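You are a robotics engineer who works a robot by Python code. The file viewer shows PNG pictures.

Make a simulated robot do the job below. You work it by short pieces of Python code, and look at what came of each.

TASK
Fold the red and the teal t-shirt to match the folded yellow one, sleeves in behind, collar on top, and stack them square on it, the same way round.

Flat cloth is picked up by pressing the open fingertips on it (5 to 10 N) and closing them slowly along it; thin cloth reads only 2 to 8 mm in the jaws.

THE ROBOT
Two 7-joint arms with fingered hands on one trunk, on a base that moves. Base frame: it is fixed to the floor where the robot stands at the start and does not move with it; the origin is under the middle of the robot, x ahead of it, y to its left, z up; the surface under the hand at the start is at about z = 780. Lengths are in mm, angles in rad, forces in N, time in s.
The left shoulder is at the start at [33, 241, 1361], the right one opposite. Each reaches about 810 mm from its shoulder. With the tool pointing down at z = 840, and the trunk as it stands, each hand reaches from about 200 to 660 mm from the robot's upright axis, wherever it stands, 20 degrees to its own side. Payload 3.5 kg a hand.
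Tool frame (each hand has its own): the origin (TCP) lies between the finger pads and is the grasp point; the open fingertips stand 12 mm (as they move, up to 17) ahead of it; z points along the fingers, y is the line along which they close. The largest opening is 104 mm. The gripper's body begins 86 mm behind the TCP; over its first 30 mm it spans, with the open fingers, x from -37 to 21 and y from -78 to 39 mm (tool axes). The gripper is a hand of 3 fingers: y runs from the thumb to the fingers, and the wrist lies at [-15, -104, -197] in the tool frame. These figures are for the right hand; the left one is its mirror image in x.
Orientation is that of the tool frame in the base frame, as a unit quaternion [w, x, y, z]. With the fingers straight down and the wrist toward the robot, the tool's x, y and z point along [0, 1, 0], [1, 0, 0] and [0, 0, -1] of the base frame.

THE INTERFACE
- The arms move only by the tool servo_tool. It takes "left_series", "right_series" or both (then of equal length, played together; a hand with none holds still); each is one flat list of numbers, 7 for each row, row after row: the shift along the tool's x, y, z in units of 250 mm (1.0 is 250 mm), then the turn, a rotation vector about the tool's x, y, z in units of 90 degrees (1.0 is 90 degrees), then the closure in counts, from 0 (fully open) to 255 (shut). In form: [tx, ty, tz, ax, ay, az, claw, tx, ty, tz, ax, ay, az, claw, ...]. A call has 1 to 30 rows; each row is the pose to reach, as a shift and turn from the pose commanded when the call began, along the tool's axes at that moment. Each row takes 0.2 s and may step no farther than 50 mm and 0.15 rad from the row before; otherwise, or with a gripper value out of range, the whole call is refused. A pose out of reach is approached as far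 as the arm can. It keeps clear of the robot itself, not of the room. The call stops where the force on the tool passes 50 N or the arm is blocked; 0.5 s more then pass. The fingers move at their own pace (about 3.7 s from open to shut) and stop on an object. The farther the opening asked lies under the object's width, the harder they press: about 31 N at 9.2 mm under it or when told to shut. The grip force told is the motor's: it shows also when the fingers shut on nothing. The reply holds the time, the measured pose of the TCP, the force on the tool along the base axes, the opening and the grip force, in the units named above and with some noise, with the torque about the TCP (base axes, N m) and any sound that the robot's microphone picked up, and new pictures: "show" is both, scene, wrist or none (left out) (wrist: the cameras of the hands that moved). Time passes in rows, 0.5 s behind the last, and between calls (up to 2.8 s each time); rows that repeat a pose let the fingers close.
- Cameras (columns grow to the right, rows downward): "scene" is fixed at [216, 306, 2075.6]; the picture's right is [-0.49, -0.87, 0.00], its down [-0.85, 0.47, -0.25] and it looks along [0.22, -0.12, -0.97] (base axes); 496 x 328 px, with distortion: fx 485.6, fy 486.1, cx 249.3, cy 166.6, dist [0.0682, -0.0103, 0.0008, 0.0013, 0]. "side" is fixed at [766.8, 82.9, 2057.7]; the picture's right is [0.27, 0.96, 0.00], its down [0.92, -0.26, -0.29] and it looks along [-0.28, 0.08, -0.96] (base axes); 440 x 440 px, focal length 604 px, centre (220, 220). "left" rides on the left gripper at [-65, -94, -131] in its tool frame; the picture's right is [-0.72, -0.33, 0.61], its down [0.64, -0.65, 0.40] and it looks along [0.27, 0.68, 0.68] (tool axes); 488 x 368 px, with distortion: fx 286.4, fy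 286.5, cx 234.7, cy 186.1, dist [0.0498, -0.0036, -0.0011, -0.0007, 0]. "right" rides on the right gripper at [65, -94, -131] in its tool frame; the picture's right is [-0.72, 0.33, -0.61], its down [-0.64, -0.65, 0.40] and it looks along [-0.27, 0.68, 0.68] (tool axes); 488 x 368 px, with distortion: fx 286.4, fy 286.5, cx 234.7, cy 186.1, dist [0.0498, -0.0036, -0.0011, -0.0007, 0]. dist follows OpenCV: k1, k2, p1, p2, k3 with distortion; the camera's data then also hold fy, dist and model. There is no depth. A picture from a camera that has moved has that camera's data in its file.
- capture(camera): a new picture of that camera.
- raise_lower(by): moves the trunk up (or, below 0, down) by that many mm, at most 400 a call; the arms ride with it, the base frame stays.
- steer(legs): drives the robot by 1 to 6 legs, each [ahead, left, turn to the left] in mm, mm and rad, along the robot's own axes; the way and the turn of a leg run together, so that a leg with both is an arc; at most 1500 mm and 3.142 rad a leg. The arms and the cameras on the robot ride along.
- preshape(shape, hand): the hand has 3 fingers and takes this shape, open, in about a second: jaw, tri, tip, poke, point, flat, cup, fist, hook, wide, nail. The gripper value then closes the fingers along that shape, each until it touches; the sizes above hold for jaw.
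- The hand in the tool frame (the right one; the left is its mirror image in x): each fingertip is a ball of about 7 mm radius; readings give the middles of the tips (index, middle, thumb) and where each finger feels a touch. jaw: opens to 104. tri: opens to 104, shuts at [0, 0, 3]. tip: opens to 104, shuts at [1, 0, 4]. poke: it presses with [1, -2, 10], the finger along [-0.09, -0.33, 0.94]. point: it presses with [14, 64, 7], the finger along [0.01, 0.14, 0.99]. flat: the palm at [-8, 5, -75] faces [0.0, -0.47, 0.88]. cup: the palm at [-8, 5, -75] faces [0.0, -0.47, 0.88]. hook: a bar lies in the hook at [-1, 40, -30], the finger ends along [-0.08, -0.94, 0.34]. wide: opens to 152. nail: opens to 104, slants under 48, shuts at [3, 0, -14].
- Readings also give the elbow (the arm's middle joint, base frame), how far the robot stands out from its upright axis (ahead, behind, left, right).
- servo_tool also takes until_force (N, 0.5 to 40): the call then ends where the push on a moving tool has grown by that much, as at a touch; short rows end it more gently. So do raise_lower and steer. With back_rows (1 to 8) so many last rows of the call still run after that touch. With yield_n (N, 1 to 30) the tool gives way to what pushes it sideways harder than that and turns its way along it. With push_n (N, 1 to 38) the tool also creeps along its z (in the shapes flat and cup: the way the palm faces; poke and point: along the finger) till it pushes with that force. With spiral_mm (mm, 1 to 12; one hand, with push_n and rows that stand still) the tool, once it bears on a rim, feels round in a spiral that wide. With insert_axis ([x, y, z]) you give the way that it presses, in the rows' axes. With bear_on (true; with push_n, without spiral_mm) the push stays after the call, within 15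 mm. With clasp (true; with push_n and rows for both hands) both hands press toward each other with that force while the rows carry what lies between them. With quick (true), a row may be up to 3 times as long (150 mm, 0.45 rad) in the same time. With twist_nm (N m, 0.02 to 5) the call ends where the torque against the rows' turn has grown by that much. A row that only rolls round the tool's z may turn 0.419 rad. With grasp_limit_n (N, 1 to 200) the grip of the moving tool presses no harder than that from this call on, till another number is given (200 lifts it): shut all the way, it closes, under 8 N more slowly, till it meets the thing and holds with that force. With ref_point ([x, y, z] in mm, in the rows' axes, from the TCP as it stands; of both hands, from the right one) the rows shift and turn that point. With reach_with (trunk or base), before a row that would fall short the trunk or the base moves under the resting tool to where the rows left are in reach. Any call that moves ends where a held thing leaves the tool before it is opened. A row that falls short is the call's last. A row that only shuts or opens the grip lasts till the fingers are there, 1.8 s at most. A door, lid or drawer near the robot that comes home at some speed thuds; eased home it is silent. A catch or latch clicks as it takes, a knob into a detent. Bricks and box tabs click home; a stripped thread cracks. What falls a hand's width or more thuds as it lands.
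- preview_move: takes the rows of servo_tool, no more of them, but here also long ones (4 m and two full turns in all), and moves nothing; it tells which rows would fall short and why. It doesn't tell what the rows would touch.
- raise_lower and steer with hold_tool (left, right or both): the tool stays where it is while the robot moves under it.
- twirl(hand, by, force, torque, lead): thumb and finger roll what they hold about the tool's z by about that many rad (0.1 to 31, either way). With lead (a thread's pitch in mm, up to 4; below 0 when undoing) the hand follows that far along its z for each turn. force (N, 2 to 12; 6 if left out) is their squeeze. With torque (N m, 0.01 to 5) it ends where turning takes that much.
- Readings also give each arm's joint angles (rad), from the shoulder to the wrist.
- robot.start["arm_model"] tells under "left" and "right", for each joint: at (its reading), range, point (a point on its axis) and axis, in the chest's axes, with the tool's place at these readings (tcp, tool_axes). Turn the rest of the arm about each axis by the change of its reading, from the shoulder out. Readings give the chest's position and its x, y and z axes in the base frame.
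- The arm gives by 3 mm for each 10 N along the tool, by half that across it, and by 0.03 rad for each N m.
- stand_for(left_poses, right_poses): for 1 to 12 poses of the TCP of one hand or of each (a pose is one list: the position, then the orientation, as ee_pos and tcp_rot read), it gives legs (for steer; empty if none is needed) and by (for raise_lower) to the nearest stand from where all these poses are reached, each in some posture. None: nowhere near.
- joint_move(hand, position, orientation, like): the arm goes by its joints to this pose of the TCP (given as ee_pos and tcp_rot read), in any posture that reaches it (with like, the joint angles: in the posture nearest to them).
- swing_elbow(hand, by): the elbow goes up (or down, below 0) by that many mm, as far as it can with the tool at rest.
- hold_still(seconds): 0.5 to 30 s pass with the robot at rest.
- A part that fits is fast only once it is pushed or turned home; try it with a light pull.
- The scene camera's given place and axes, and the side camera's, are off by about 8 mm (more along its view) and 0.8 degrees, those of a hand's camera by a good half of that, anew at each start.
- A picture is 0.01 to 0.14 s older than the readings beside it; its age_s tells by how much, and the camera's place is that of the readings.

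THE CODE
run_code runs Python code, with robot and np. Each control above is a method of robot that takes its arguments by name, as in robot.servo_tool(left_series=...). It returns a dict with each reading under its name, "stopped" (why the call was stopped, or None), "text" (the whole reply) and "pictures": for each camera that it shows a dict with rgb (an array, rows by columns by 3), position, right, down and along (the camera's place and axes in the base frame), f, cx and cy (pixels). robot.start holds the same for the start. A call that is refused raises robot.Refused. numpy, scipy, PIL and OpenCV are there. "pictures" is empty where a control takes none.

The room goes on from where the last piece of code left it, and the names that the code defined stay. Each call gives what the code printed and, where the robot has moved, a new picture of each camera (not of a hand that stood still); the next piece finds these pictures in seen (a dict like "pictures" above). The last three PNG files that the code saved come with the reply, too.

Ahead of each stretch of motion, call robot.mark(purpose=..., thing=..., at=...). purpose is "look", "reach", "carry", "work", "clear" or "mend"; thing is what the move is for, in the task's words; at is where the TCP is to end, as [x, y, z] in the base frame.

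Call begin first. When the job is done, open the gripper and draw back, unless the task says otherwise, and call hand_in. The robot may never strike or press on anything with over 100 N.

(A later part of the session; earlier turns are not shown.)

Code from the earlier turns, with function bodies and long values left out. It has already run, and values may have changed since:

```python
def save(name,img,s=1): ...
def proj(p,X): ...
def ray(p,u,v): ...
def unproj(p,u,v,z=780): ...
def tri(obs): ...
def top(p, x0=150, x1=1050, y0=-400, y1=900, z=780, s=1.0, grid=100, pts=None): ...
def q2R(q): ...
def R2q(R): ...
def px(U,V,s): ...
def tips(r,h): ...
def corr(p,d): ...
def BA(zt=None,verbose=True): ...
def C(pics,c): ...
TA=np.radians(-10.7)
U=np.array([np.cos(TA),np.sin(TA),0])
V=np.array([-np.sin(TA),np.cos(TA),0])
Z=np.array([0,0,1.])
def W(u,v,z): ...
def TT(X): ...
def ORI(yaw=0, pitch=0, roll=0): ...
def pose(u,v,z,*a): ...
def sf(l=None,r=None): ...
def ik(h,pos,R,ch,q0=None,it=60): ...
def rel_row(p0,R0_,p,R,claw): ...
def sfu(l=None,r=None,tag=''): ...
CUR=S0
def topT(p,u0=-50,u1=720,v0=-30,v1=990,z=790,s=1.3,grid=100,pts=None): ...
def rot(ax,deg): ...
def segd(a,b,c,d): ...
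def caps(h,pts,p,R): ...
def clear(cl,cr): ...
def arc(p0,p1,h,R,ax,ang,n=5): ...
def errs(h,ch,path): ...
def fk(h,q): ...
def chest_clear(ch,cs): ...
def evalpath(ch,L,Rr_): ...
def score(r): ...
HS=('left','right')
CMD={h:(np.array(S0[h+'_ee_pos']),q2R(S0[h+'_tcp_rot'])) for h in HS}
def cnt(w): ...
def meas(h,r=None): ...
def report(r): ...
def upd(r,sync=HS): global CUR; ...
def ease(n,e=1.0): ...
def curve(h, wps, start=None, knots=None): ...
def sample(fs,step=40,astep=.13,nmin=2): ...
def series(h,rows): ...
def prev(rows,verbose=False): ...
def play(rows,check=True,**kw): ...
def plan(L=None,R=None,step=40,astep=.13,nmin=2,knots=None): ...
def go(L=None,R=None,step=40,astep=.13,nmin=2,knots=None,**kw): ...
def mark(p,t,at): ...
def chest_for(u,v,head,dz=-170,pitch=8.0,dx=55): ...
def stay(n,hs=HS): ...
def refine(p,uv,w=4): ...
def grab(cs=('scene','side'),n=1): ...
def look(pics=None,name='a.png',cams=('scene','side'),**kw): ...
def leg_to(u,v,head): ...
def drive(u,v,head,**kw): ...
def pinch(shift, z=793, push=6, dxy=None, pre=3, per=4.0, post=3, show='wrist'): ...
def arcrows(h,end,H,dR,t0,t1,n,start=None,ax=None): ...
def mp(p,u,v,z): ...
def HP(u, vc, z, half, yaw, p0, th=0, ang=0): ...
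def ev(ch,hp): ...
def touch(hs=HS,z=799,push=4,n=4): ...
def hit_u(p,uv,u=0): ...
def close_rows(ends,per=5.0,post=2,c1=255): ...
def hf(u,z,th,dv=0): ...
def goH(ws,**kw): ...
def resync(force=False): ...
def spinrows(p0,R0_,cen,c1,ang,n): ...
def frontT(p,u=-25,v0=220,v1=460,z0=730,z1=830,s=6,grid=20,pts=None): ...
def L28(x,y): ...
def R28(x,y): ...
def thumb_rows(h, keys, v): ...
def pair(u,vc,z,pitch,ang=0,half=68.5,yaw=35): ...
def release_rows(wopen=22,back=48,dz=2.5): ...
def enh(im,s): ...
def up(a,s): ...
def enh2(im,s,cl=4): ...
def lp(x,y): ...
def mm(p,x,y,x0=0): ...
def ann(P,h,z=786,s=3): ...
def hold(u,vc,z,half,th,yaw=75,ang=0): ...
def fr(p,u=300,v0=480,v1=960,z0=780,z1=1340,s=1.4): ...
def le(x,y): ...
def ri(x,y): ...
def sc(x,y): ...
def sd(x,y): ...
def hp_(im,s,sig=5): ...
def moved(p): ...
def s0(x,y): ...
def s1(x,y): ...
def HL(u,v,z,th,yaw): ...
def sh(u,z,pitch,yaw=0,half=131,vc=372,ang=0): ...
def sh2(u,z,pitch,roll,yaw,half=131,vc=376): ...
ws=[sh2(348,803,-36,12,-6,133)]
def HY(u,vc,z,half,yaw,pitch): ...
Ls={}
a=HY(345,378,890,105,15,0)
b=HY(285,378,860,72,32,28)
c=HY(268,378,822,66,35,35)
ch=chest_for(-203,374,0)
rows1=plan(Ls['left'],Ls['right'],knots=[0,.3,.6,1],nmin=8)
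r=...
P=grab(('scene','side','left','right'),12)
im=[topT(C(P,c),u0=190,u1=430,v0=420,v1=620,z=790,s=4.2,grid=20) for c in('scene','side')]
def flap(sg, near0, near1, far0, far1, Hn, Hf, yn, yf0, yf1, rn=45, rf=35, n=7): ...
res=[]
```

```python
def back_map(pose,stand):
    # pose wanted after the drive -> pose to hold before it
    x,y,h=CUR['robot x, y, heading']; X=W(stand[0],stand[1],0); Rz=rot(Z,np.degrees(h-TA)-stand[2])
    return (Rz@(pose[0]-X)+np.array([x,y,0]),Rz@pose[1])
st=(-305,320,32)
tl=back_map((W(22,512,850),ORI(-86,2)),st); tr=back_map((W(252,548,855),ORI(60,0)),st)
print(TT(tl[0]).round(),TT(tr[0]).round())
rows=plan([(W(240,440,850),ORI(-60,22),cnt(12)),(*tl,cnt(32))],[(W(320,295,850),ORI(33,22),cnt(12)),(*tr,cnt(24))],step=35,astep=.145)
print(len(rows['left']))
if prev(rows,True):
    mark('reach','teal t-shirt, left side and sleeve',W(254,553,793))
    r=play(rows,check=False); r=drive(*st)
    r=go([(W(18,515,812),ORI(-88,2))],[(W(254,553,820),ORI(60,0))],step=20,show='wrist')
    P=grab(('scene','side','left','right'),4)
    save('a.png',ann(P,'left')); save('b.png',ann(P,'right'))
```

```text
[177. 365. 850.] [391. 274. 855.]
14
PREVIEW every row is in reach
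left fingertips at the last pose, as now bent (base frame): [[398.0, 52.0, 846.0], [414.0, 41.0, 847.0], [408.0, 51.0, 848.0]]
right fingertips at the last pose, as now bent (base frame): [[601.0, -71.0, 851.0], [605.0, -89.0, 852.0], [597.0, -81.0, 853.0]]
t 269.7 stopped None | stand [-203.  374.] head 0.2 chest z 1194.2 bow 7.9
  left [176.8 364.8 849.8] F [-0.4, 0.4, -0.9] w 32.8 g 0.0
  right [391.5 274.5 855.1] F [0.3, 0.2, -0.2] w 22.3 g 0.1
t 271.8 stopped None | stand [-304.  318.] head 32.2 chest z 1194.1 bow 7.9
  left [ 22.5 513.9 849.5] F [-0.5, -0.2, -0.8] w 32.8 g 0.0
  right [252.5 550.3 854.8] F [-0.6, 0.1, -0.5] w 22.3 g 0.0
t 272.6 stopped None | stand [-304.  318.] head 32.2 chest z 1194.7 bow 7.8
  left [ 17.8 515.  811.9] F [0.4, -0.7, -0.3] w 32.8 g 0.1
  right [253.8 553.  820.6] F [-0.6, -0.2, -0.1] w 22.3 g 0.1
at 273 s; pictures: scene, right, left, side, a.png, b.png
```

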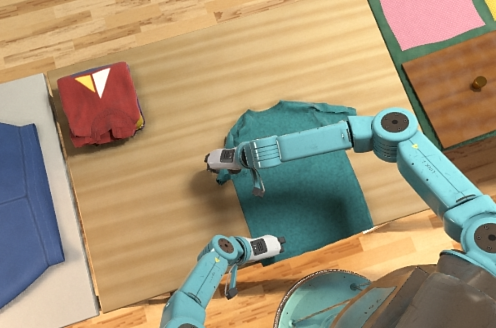

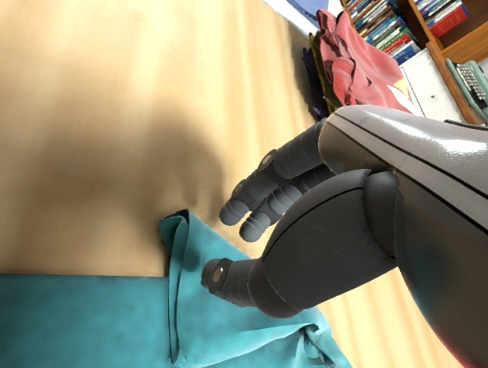

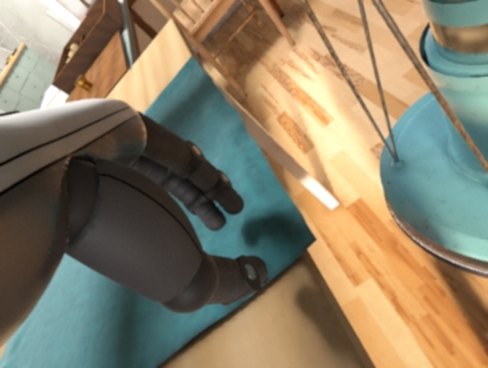

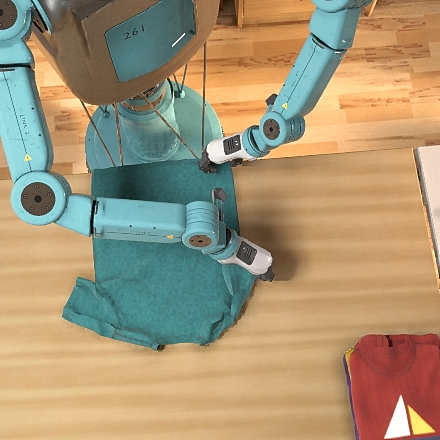

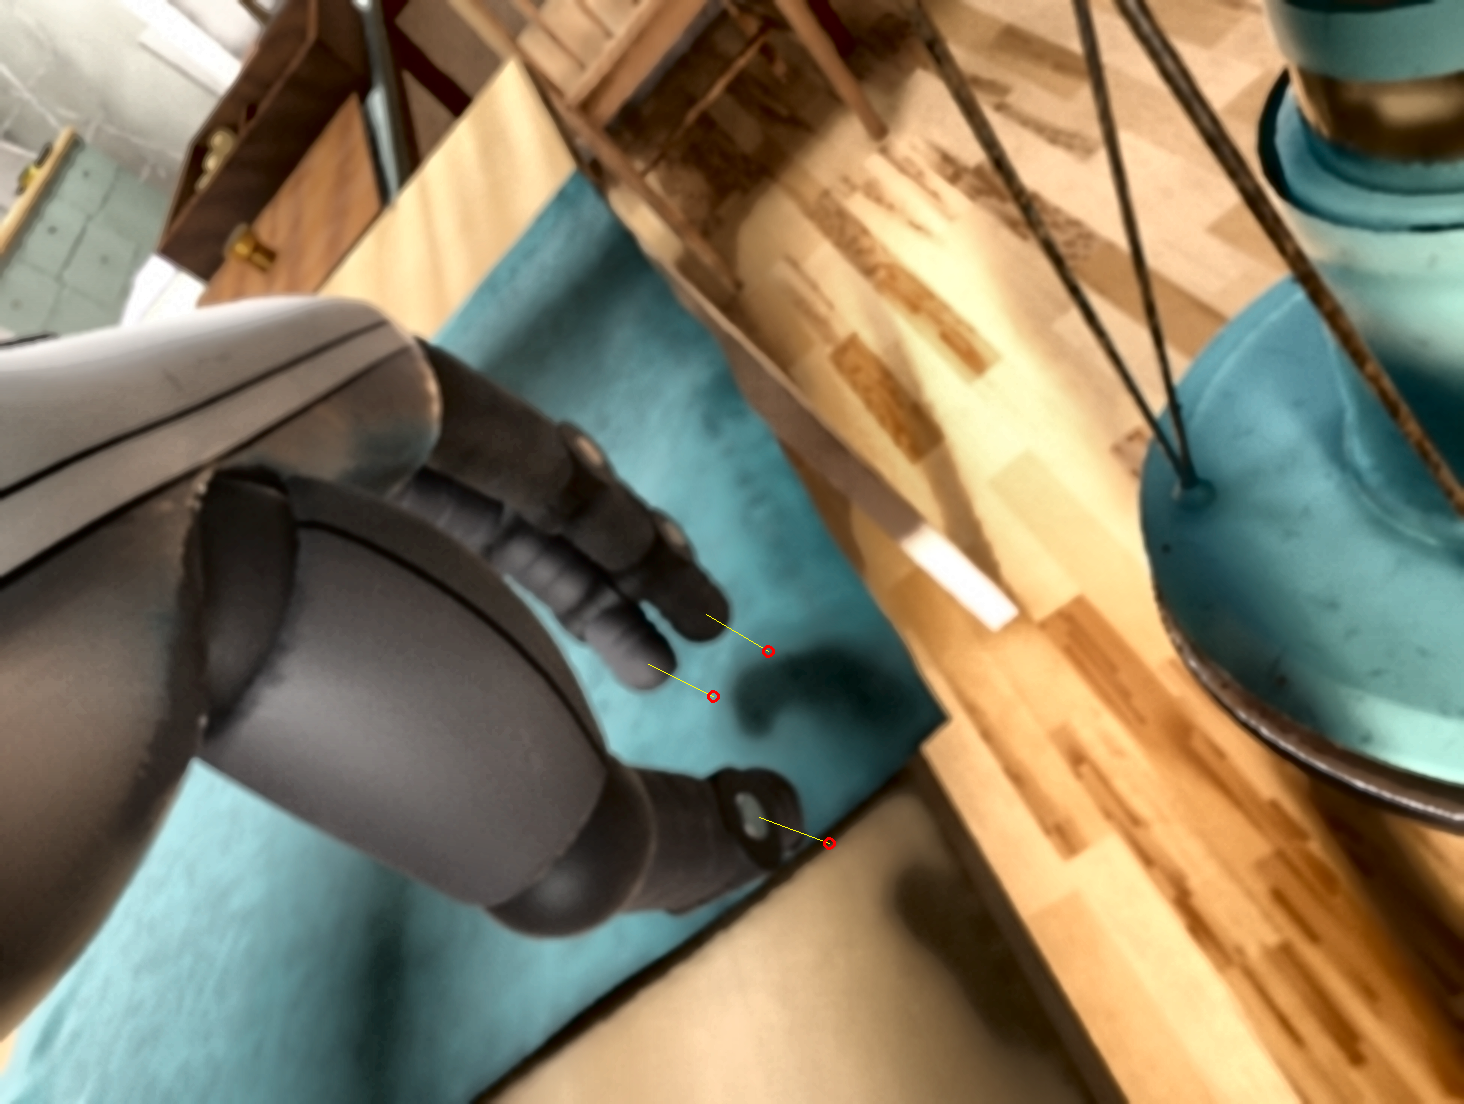

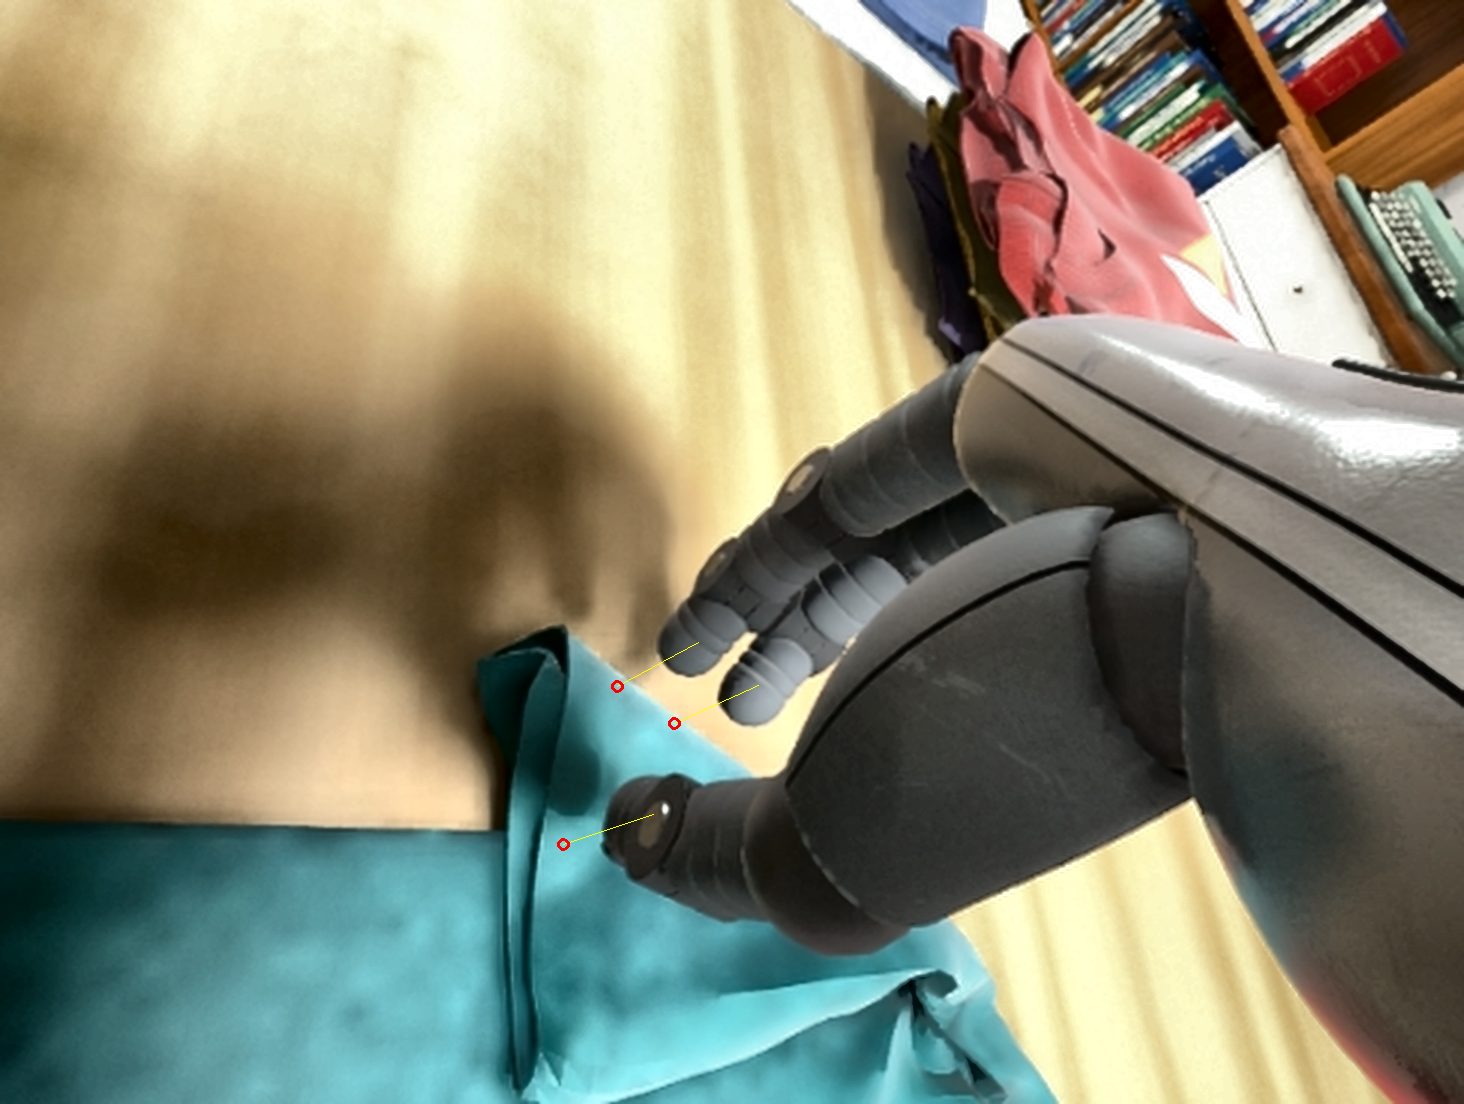

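```python
mark('reach','teal t-shirt, left side and sleeve',W(256,557,793))
r=pinch({'left':13,'right':-6},z={'left':794,'right':794},dxy={'left':V*0.5,'right':U*3+V*4})
P=look(grab(('scene','side','left','right'),4),u0=-50,u1=440,v0=300,v1=680,z=784,s=1.9,grid=50)
save('b.png',np.hstack([enh(P['left']['rgb'],2),enh(P['right']['rgb'],2)]))
```

```text
t 274.3 stopped None | stand [-304.  318.] head 32.2 chest z 1194.4 bow 7.9
  left [ 17.4 515.1 794.1] F [-0.5, 0.3, -0.4] w 32.8 g 0.0
  right [256.3 556.7 795.2] F [0.1, -0.5, 2.1] w 22.3 g 0.1
t 277.7 stopped None | stand [-304.  318.] head 32.2 chest z 1194.4 bow 7.8
  left [ 18.  501.5 792.2] F [-0.4, 0.4, 7.8] w 4.7 g 31.3
  right [253.7 552.6 793. ] F [0.7, 0.9, 5.7] w 2.2 g 30.9
   > left_mean force: [-0.26, 1.35, 7.16]
   > right_mean force: [0.76, 1.12, 6.62]
at 278 s; pictures: scene, right, left, side, a.png, b.png
```

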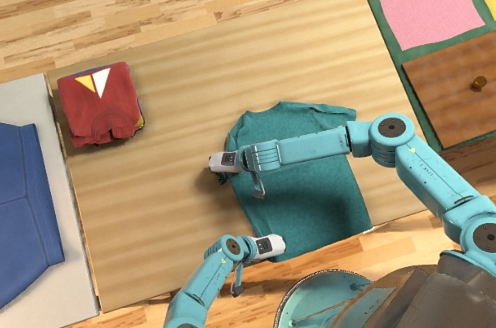

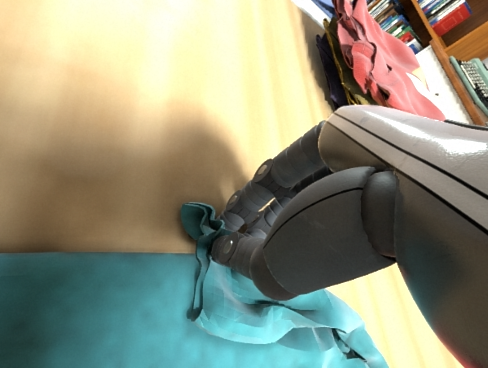

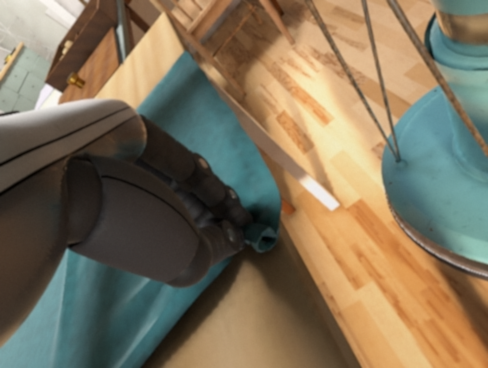

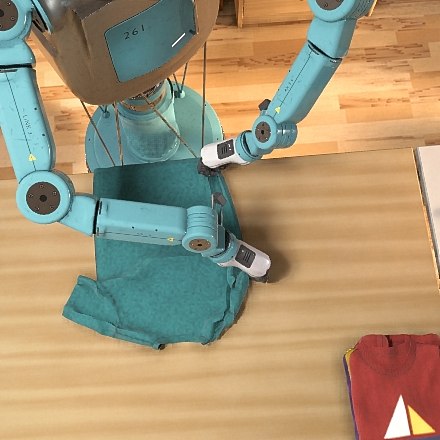

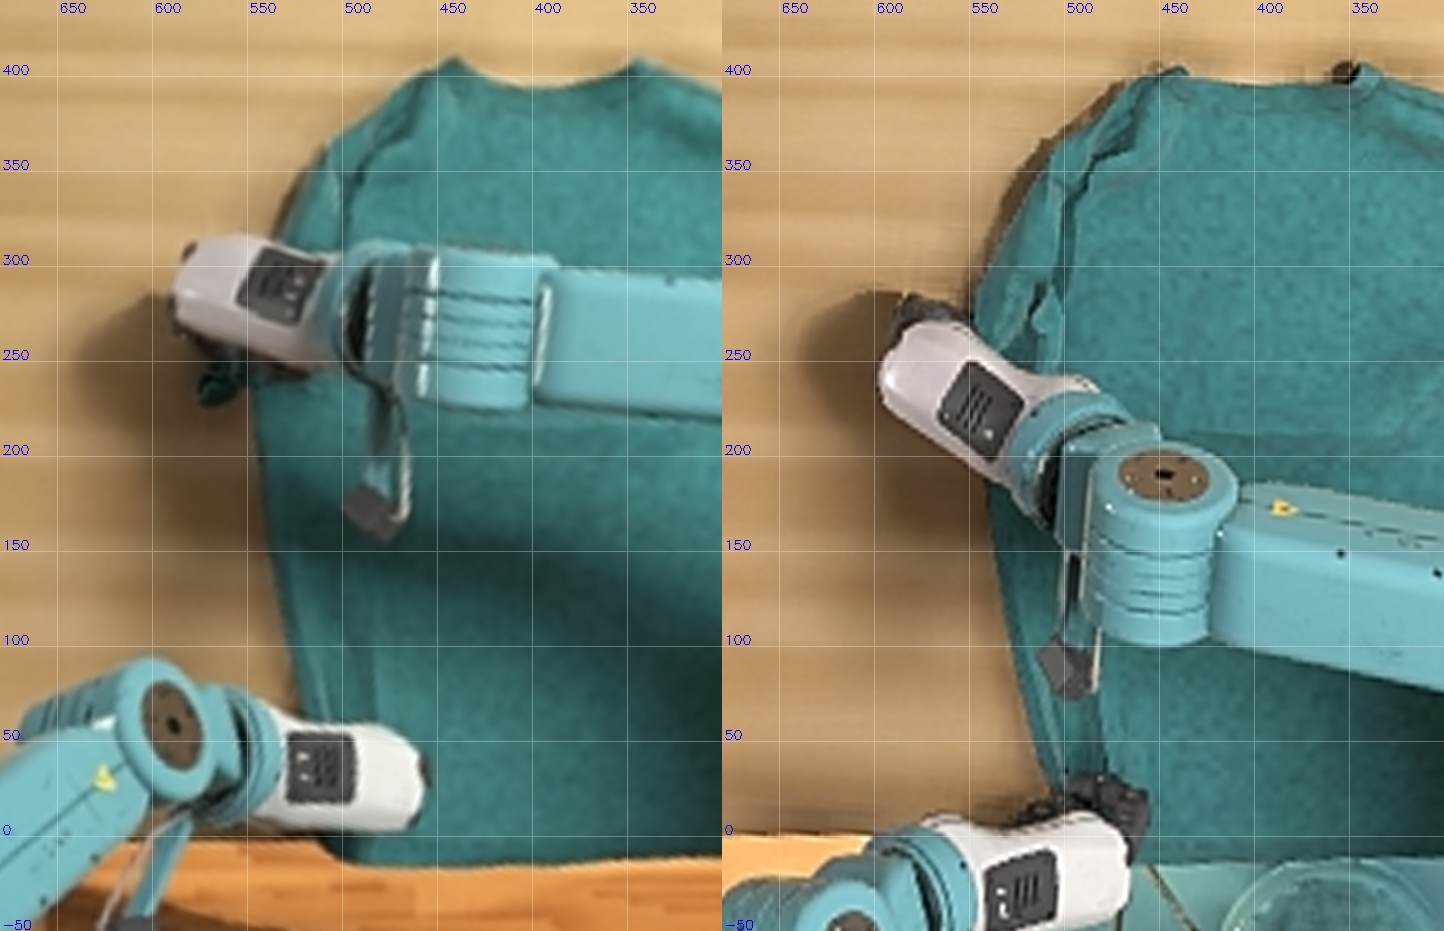

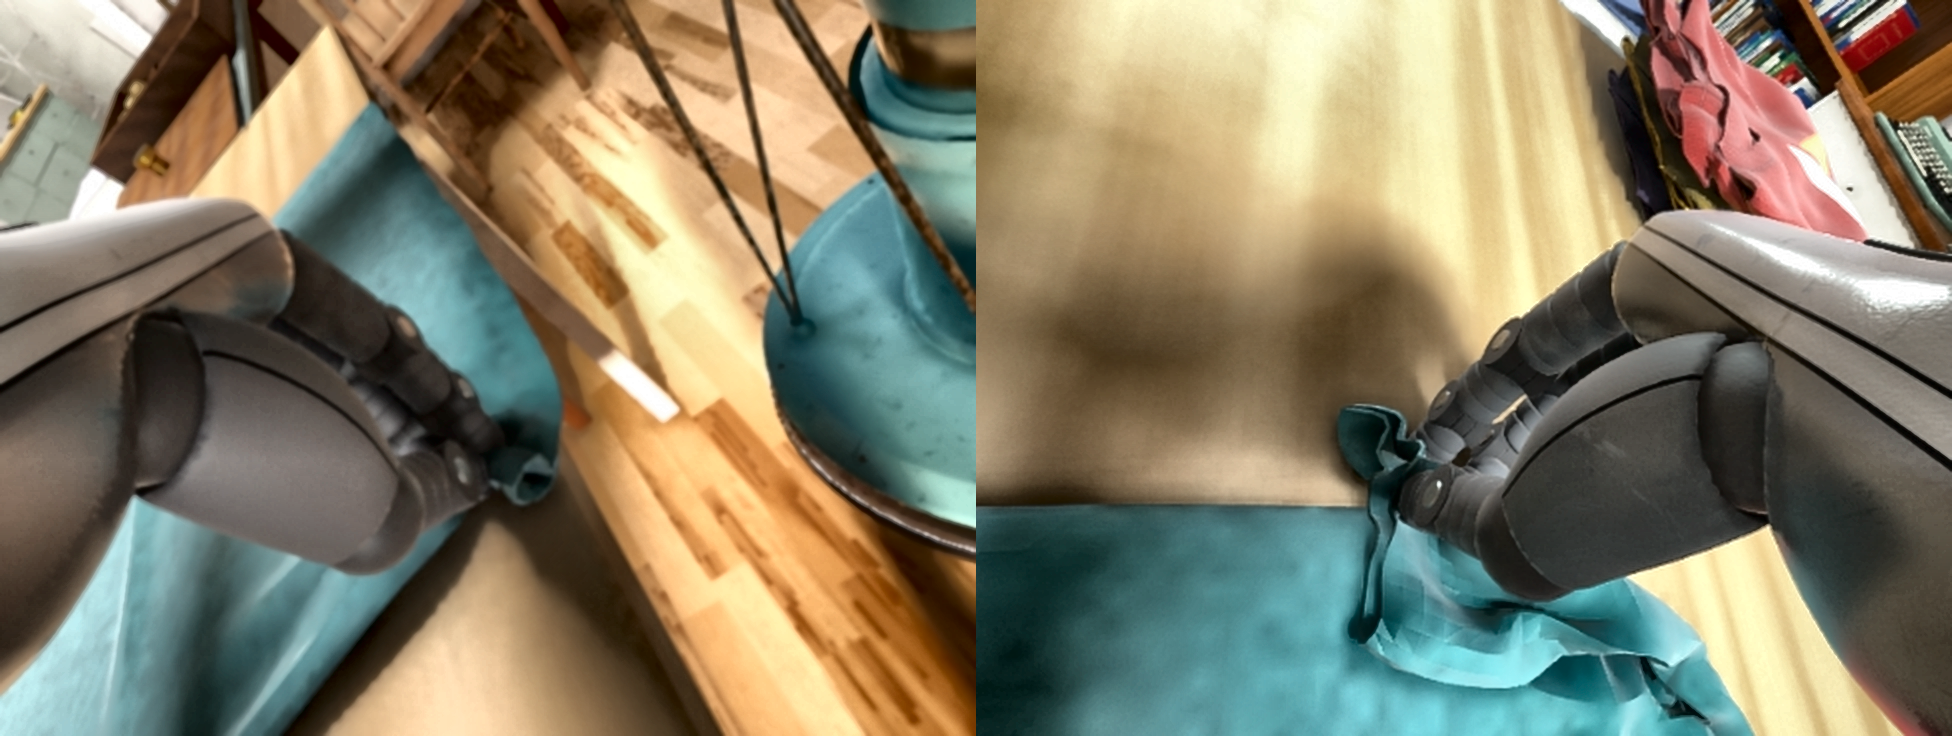

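```python
def RN(sg,a,yaw,p=2): return rot(U,sg*a)@ORI(yaw,p)
Lw=[(W(18,502,803),RN(1,2,-88)),(W(18,492,818),RN(1,8,-88)),(W(18,472,826),RN(1,16,-88)),(W(18,455,816),RN(1,24,-88)),(W(18,440,804),RN(1,30,-88))]
Rw=[(W(296,566,830),RN(1,4,62,0)),(W(314,528,872),RN(1,12,68,0)),(W(316,473,890),RN(1,20,76,0)),(W(315,422,854),RN(1,28,86,0)),(W(314,376,810),RN(1,35,95,0))]
print(evalpath(chest_for(-304,318,32),Lw,Rw))
rows=plan(Lw,Rw,step=22,knots=[0,.22,.42,.6,.8,1]); print(len(rows['left']))
if prev(rows,True):
    mark('work','teal t-shirt, fold left side and sleeve in',Rw[-1][0])
    r=play(rows,check=False,show='wrist')
    P=look(grab(('scene','side','left','right'),4),u0=-50,u1=440,v0=130,v1=620,z=788,s=1.9,grid=50)
    save('b.png',np.hstack([enh(P['left']['rgb'],2),enh(P['right']['rgb'],2)]))
```

```text
(0, 108, 75, 529, np.float64(0.38))
19
PREVIEW every row is in reach
left fingertips at the last pose, as now bent (base frame): [[258.0, 150.0, 797.0], [274.0, 147.0, 797.0], [265.0, 153.0, 804.0]]
right fingertips at the last pose, as now bent (base frame): [[538.0, 45.0, 809.0], [556.0, 39.0, 810.0], [542.0, 31.0, 804.0]]
t 282.0 stopped None | stand [-304.  318.] head 32.2 chest z 1194.4 bow 7.9
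  left [ 19.9 440.4 803.8] F [5.1, -1.6, -0.8] w 4.0 g 30.9
  right [313.5 376.3 807.7] F [-4.0, 1.7, 0.3] w 0.0 g 30.8
at 282 s; pictures: scene, right, left, side, a.png, b.png
```

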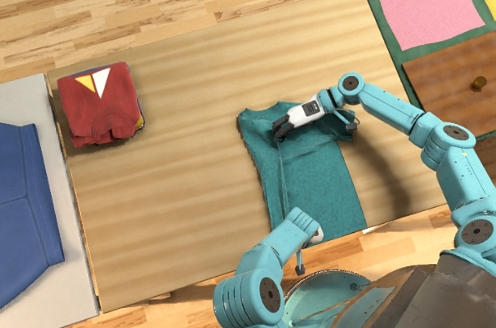

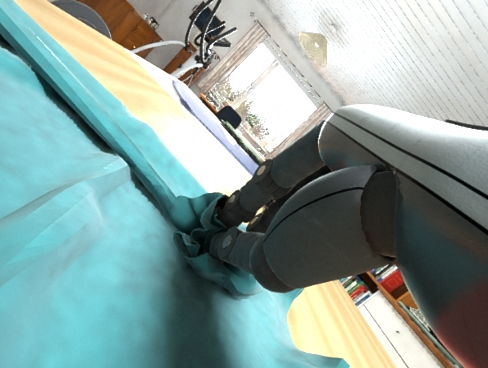

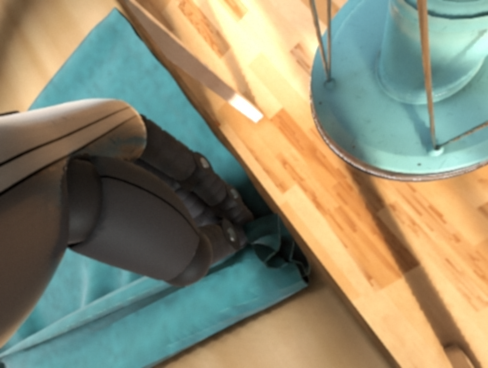

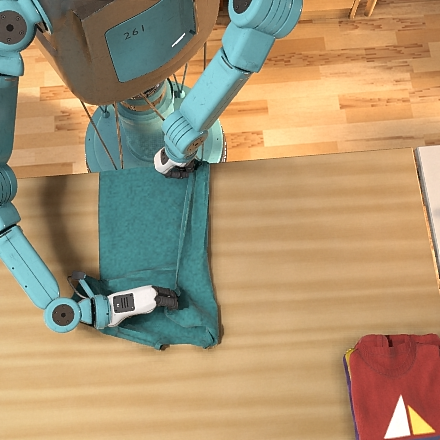

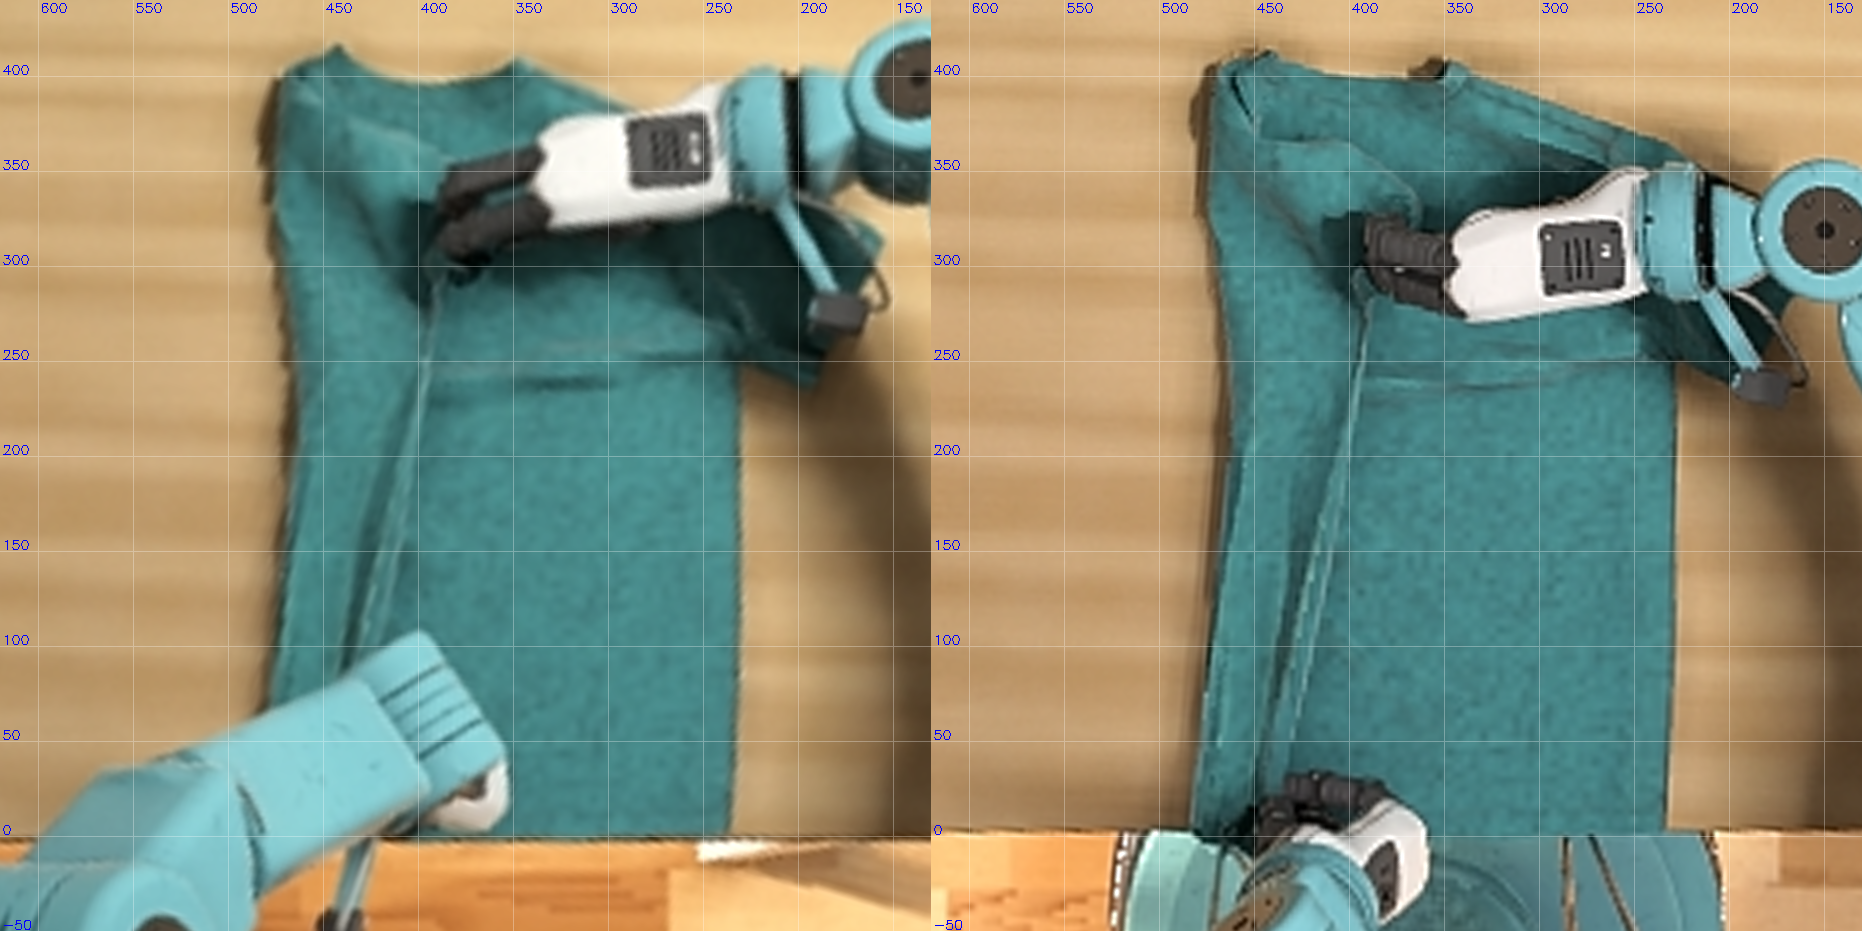

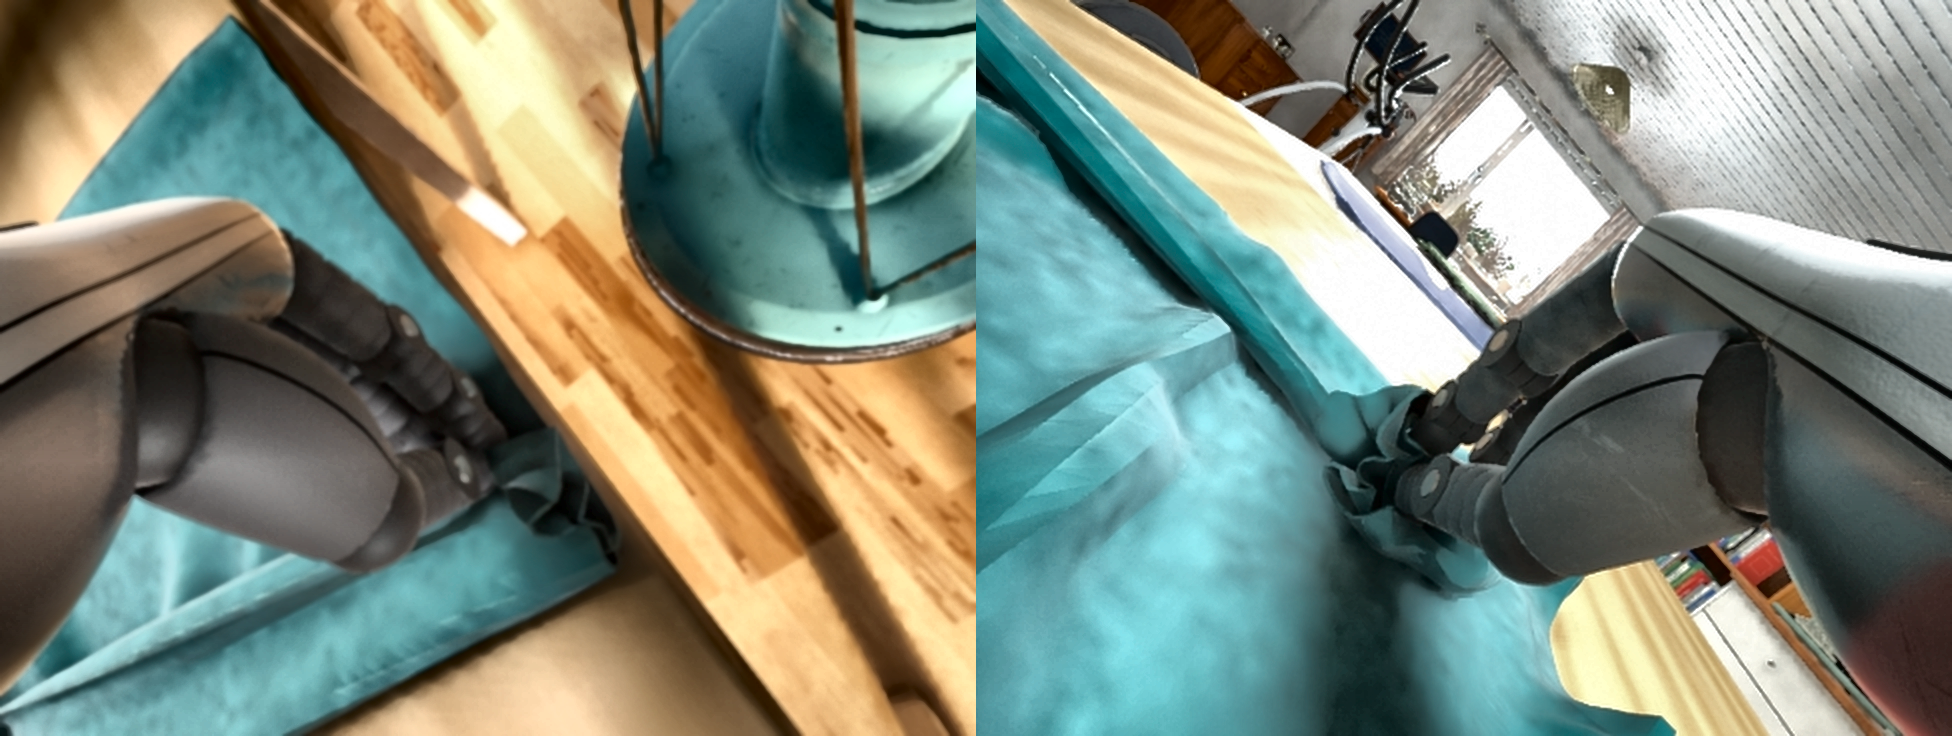

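```python
r=go([(W(15,440,803),)],[(W(297,387,808),)],step=8,show='wrist')
P=look(grab(('scene','side','left','right'),4),u0=-50,u1=440,v0=130,v1=620,z=788,s=1.9,grid=50)
save('b.png',np.hstack([enh(P['left']['rgb'],2),enh(P['right']['rgb'],2)]))
```

```text
t 283.2 stopped None | stand [-304.  318.] head 32.2 chest z 1193.5 bow 7.9
  left [ 15.4 440.9 802.4] F [3.0, -1.0, -1.3] w 4.0 g 31.3
  right [297.4 385.9 806.2] F [-0.7, 0.1, 0.2] w 0.0 g 30.9
at 283 s; pictures: scene, right, left, side, a.png, b.png
```

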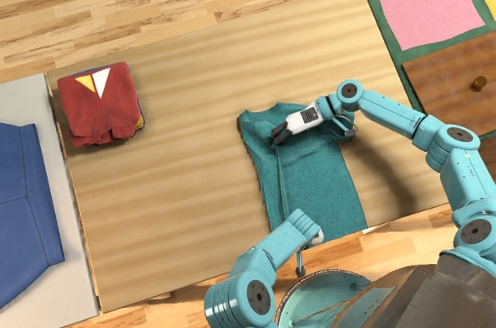

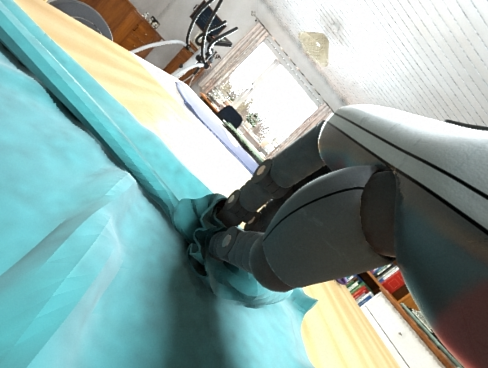

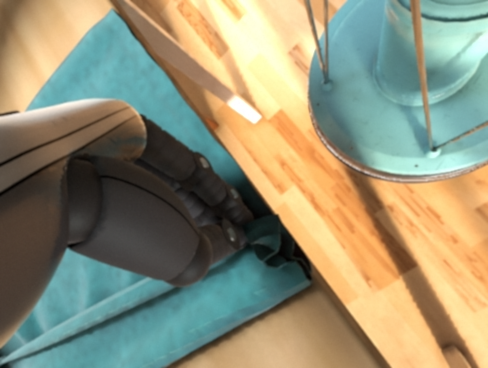

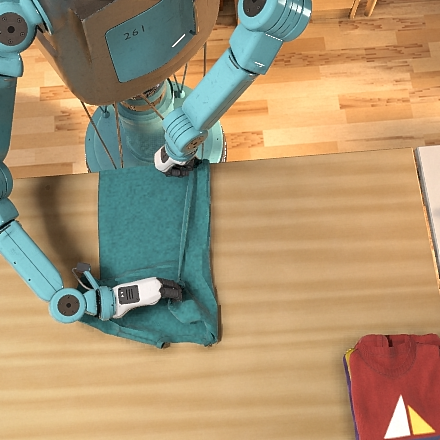

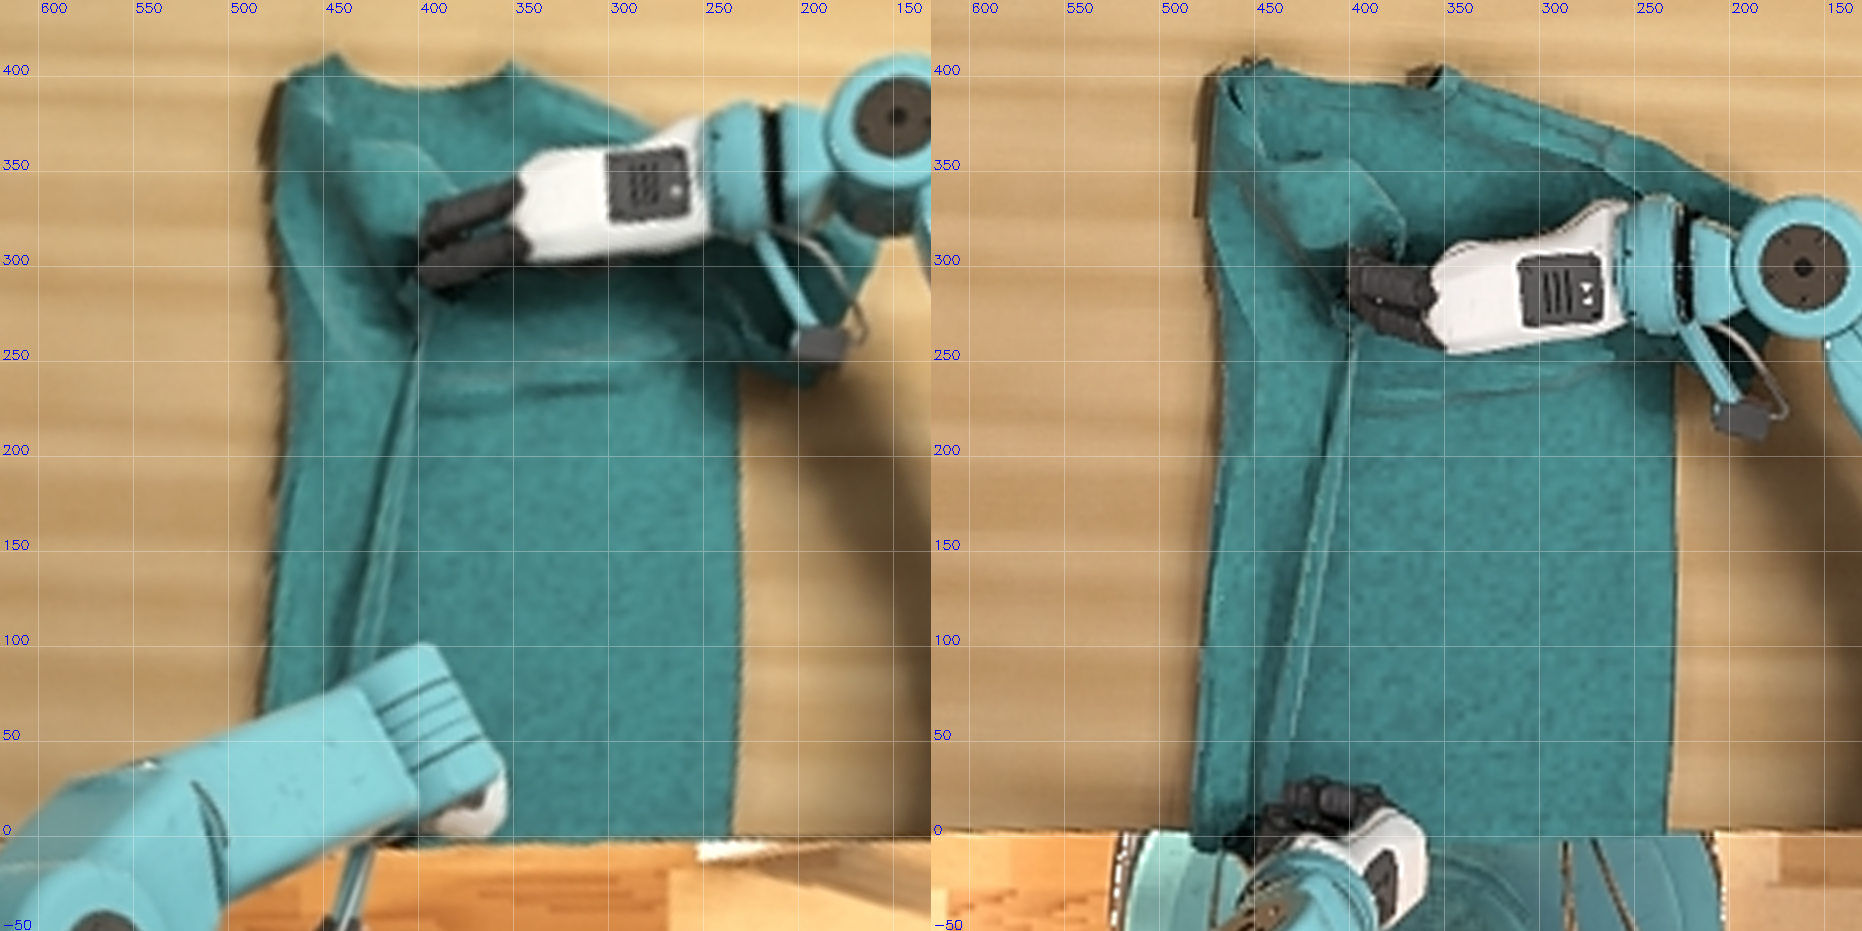

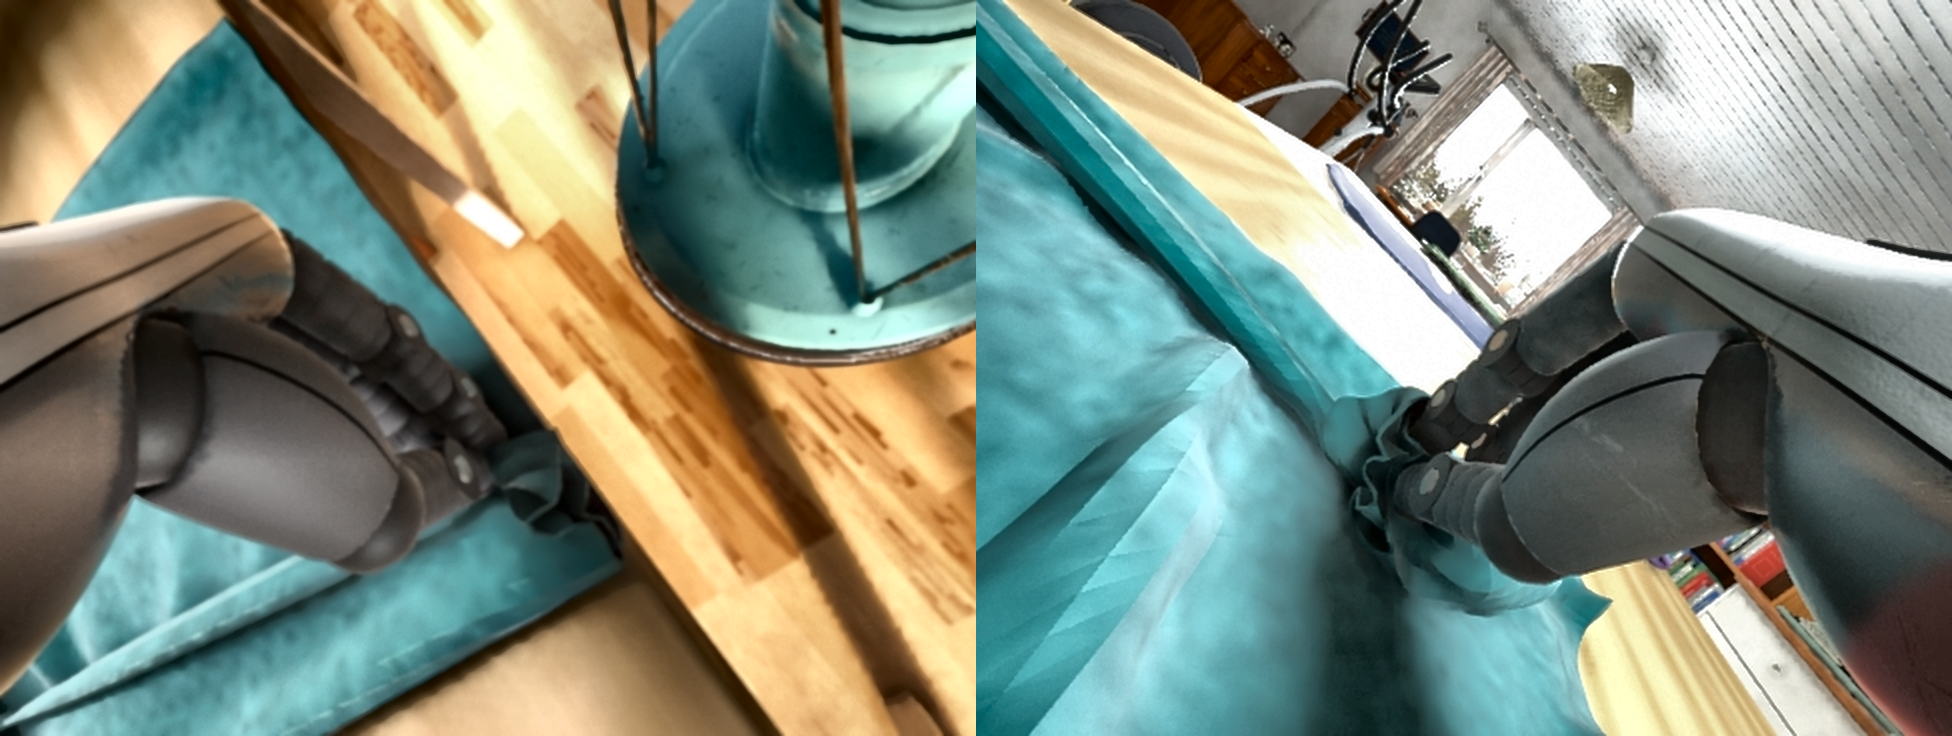

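```python
mark('clear','teal t-shirt, left flap',W(15,400,850))
Lw=[(W(15,428,802),RN(1,20,-88),cnt(12)),(W(15,408,802),RN(1,8,-88),cnt(24)),(W(17,396,822),RN(1,2,-86),cnt(26)),(W(22,400,858),RN(1,0,-80),cnt(26))]
Rw=[(W(298,377,808),RN(1,26,95,0),cnt(14)),(W(301,360,810),RN(1,14,93,0),cnt(28)),(W(300,346,832),RN(1,6,90,0),cnt(30)),(W(285,335,866),RN(1,0,86,0),cnt(32))]
r=go(Lw,Rw,knots=[0,.27,.54,.77,1],nmin=12,show='wrist')
P=look(grab(('scene','side','left','right'),6),u0=-50,u1=440,v0=120,v1=520,z=786,s=2.2,grid=50)
res=[]
Lp,Rp=flap(-1,(20,262,793),(20,345,803),(305,185,793),(305,410,806),35,110,88,-72,-95,rn=30)
for us in(-330,-300,-270):
    for vs in(400,430,460):
        for hd in(-25,-32,-40):
            e=evalpath(chest_for(us,vs,hd),Lp,Rp)
            if e[0]<=1: res.append((us,vs,hd,e))
res.sort(key=lambda x:-min(x[3][1]/60,x[3][2]/60,(585-x[3][3])/30,x[3][4]/.25))
for x in res[:6]: print(x)
```

```text
t 286.1 stopped None | stand [-304.  318.] head 32.2 chest z 1194.0 bow 7.9
  left [ 21.9 401.  857.3] F [-0.5, -0.1, -0.9] w 25.2 g 0.1
  right [285.2 334.4 863.5] F [0.2, 0.1, -0.6] w 30.2 g 0.1
(-300, 460, -32, (0, 122, 69, 555, np.float64(0.36)))
(-300, 430, -32, (0, 122, 54, 538, np.float64(0.28)))
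(-300, 460, -40, (0, 122, 64, 524, np.float64(0.21)))
(-330, 430, -32, (0, 122, 71, 560, np.float64(0.22)))
(-300, 400, -25, (0, 122, 45, 550, np.float64(0.33)))
(-270, 460, -32, (0, 122, 44, 534, np.float64(0.42)))
at 286 s; pictures: scene, right, left, side, a.png
```

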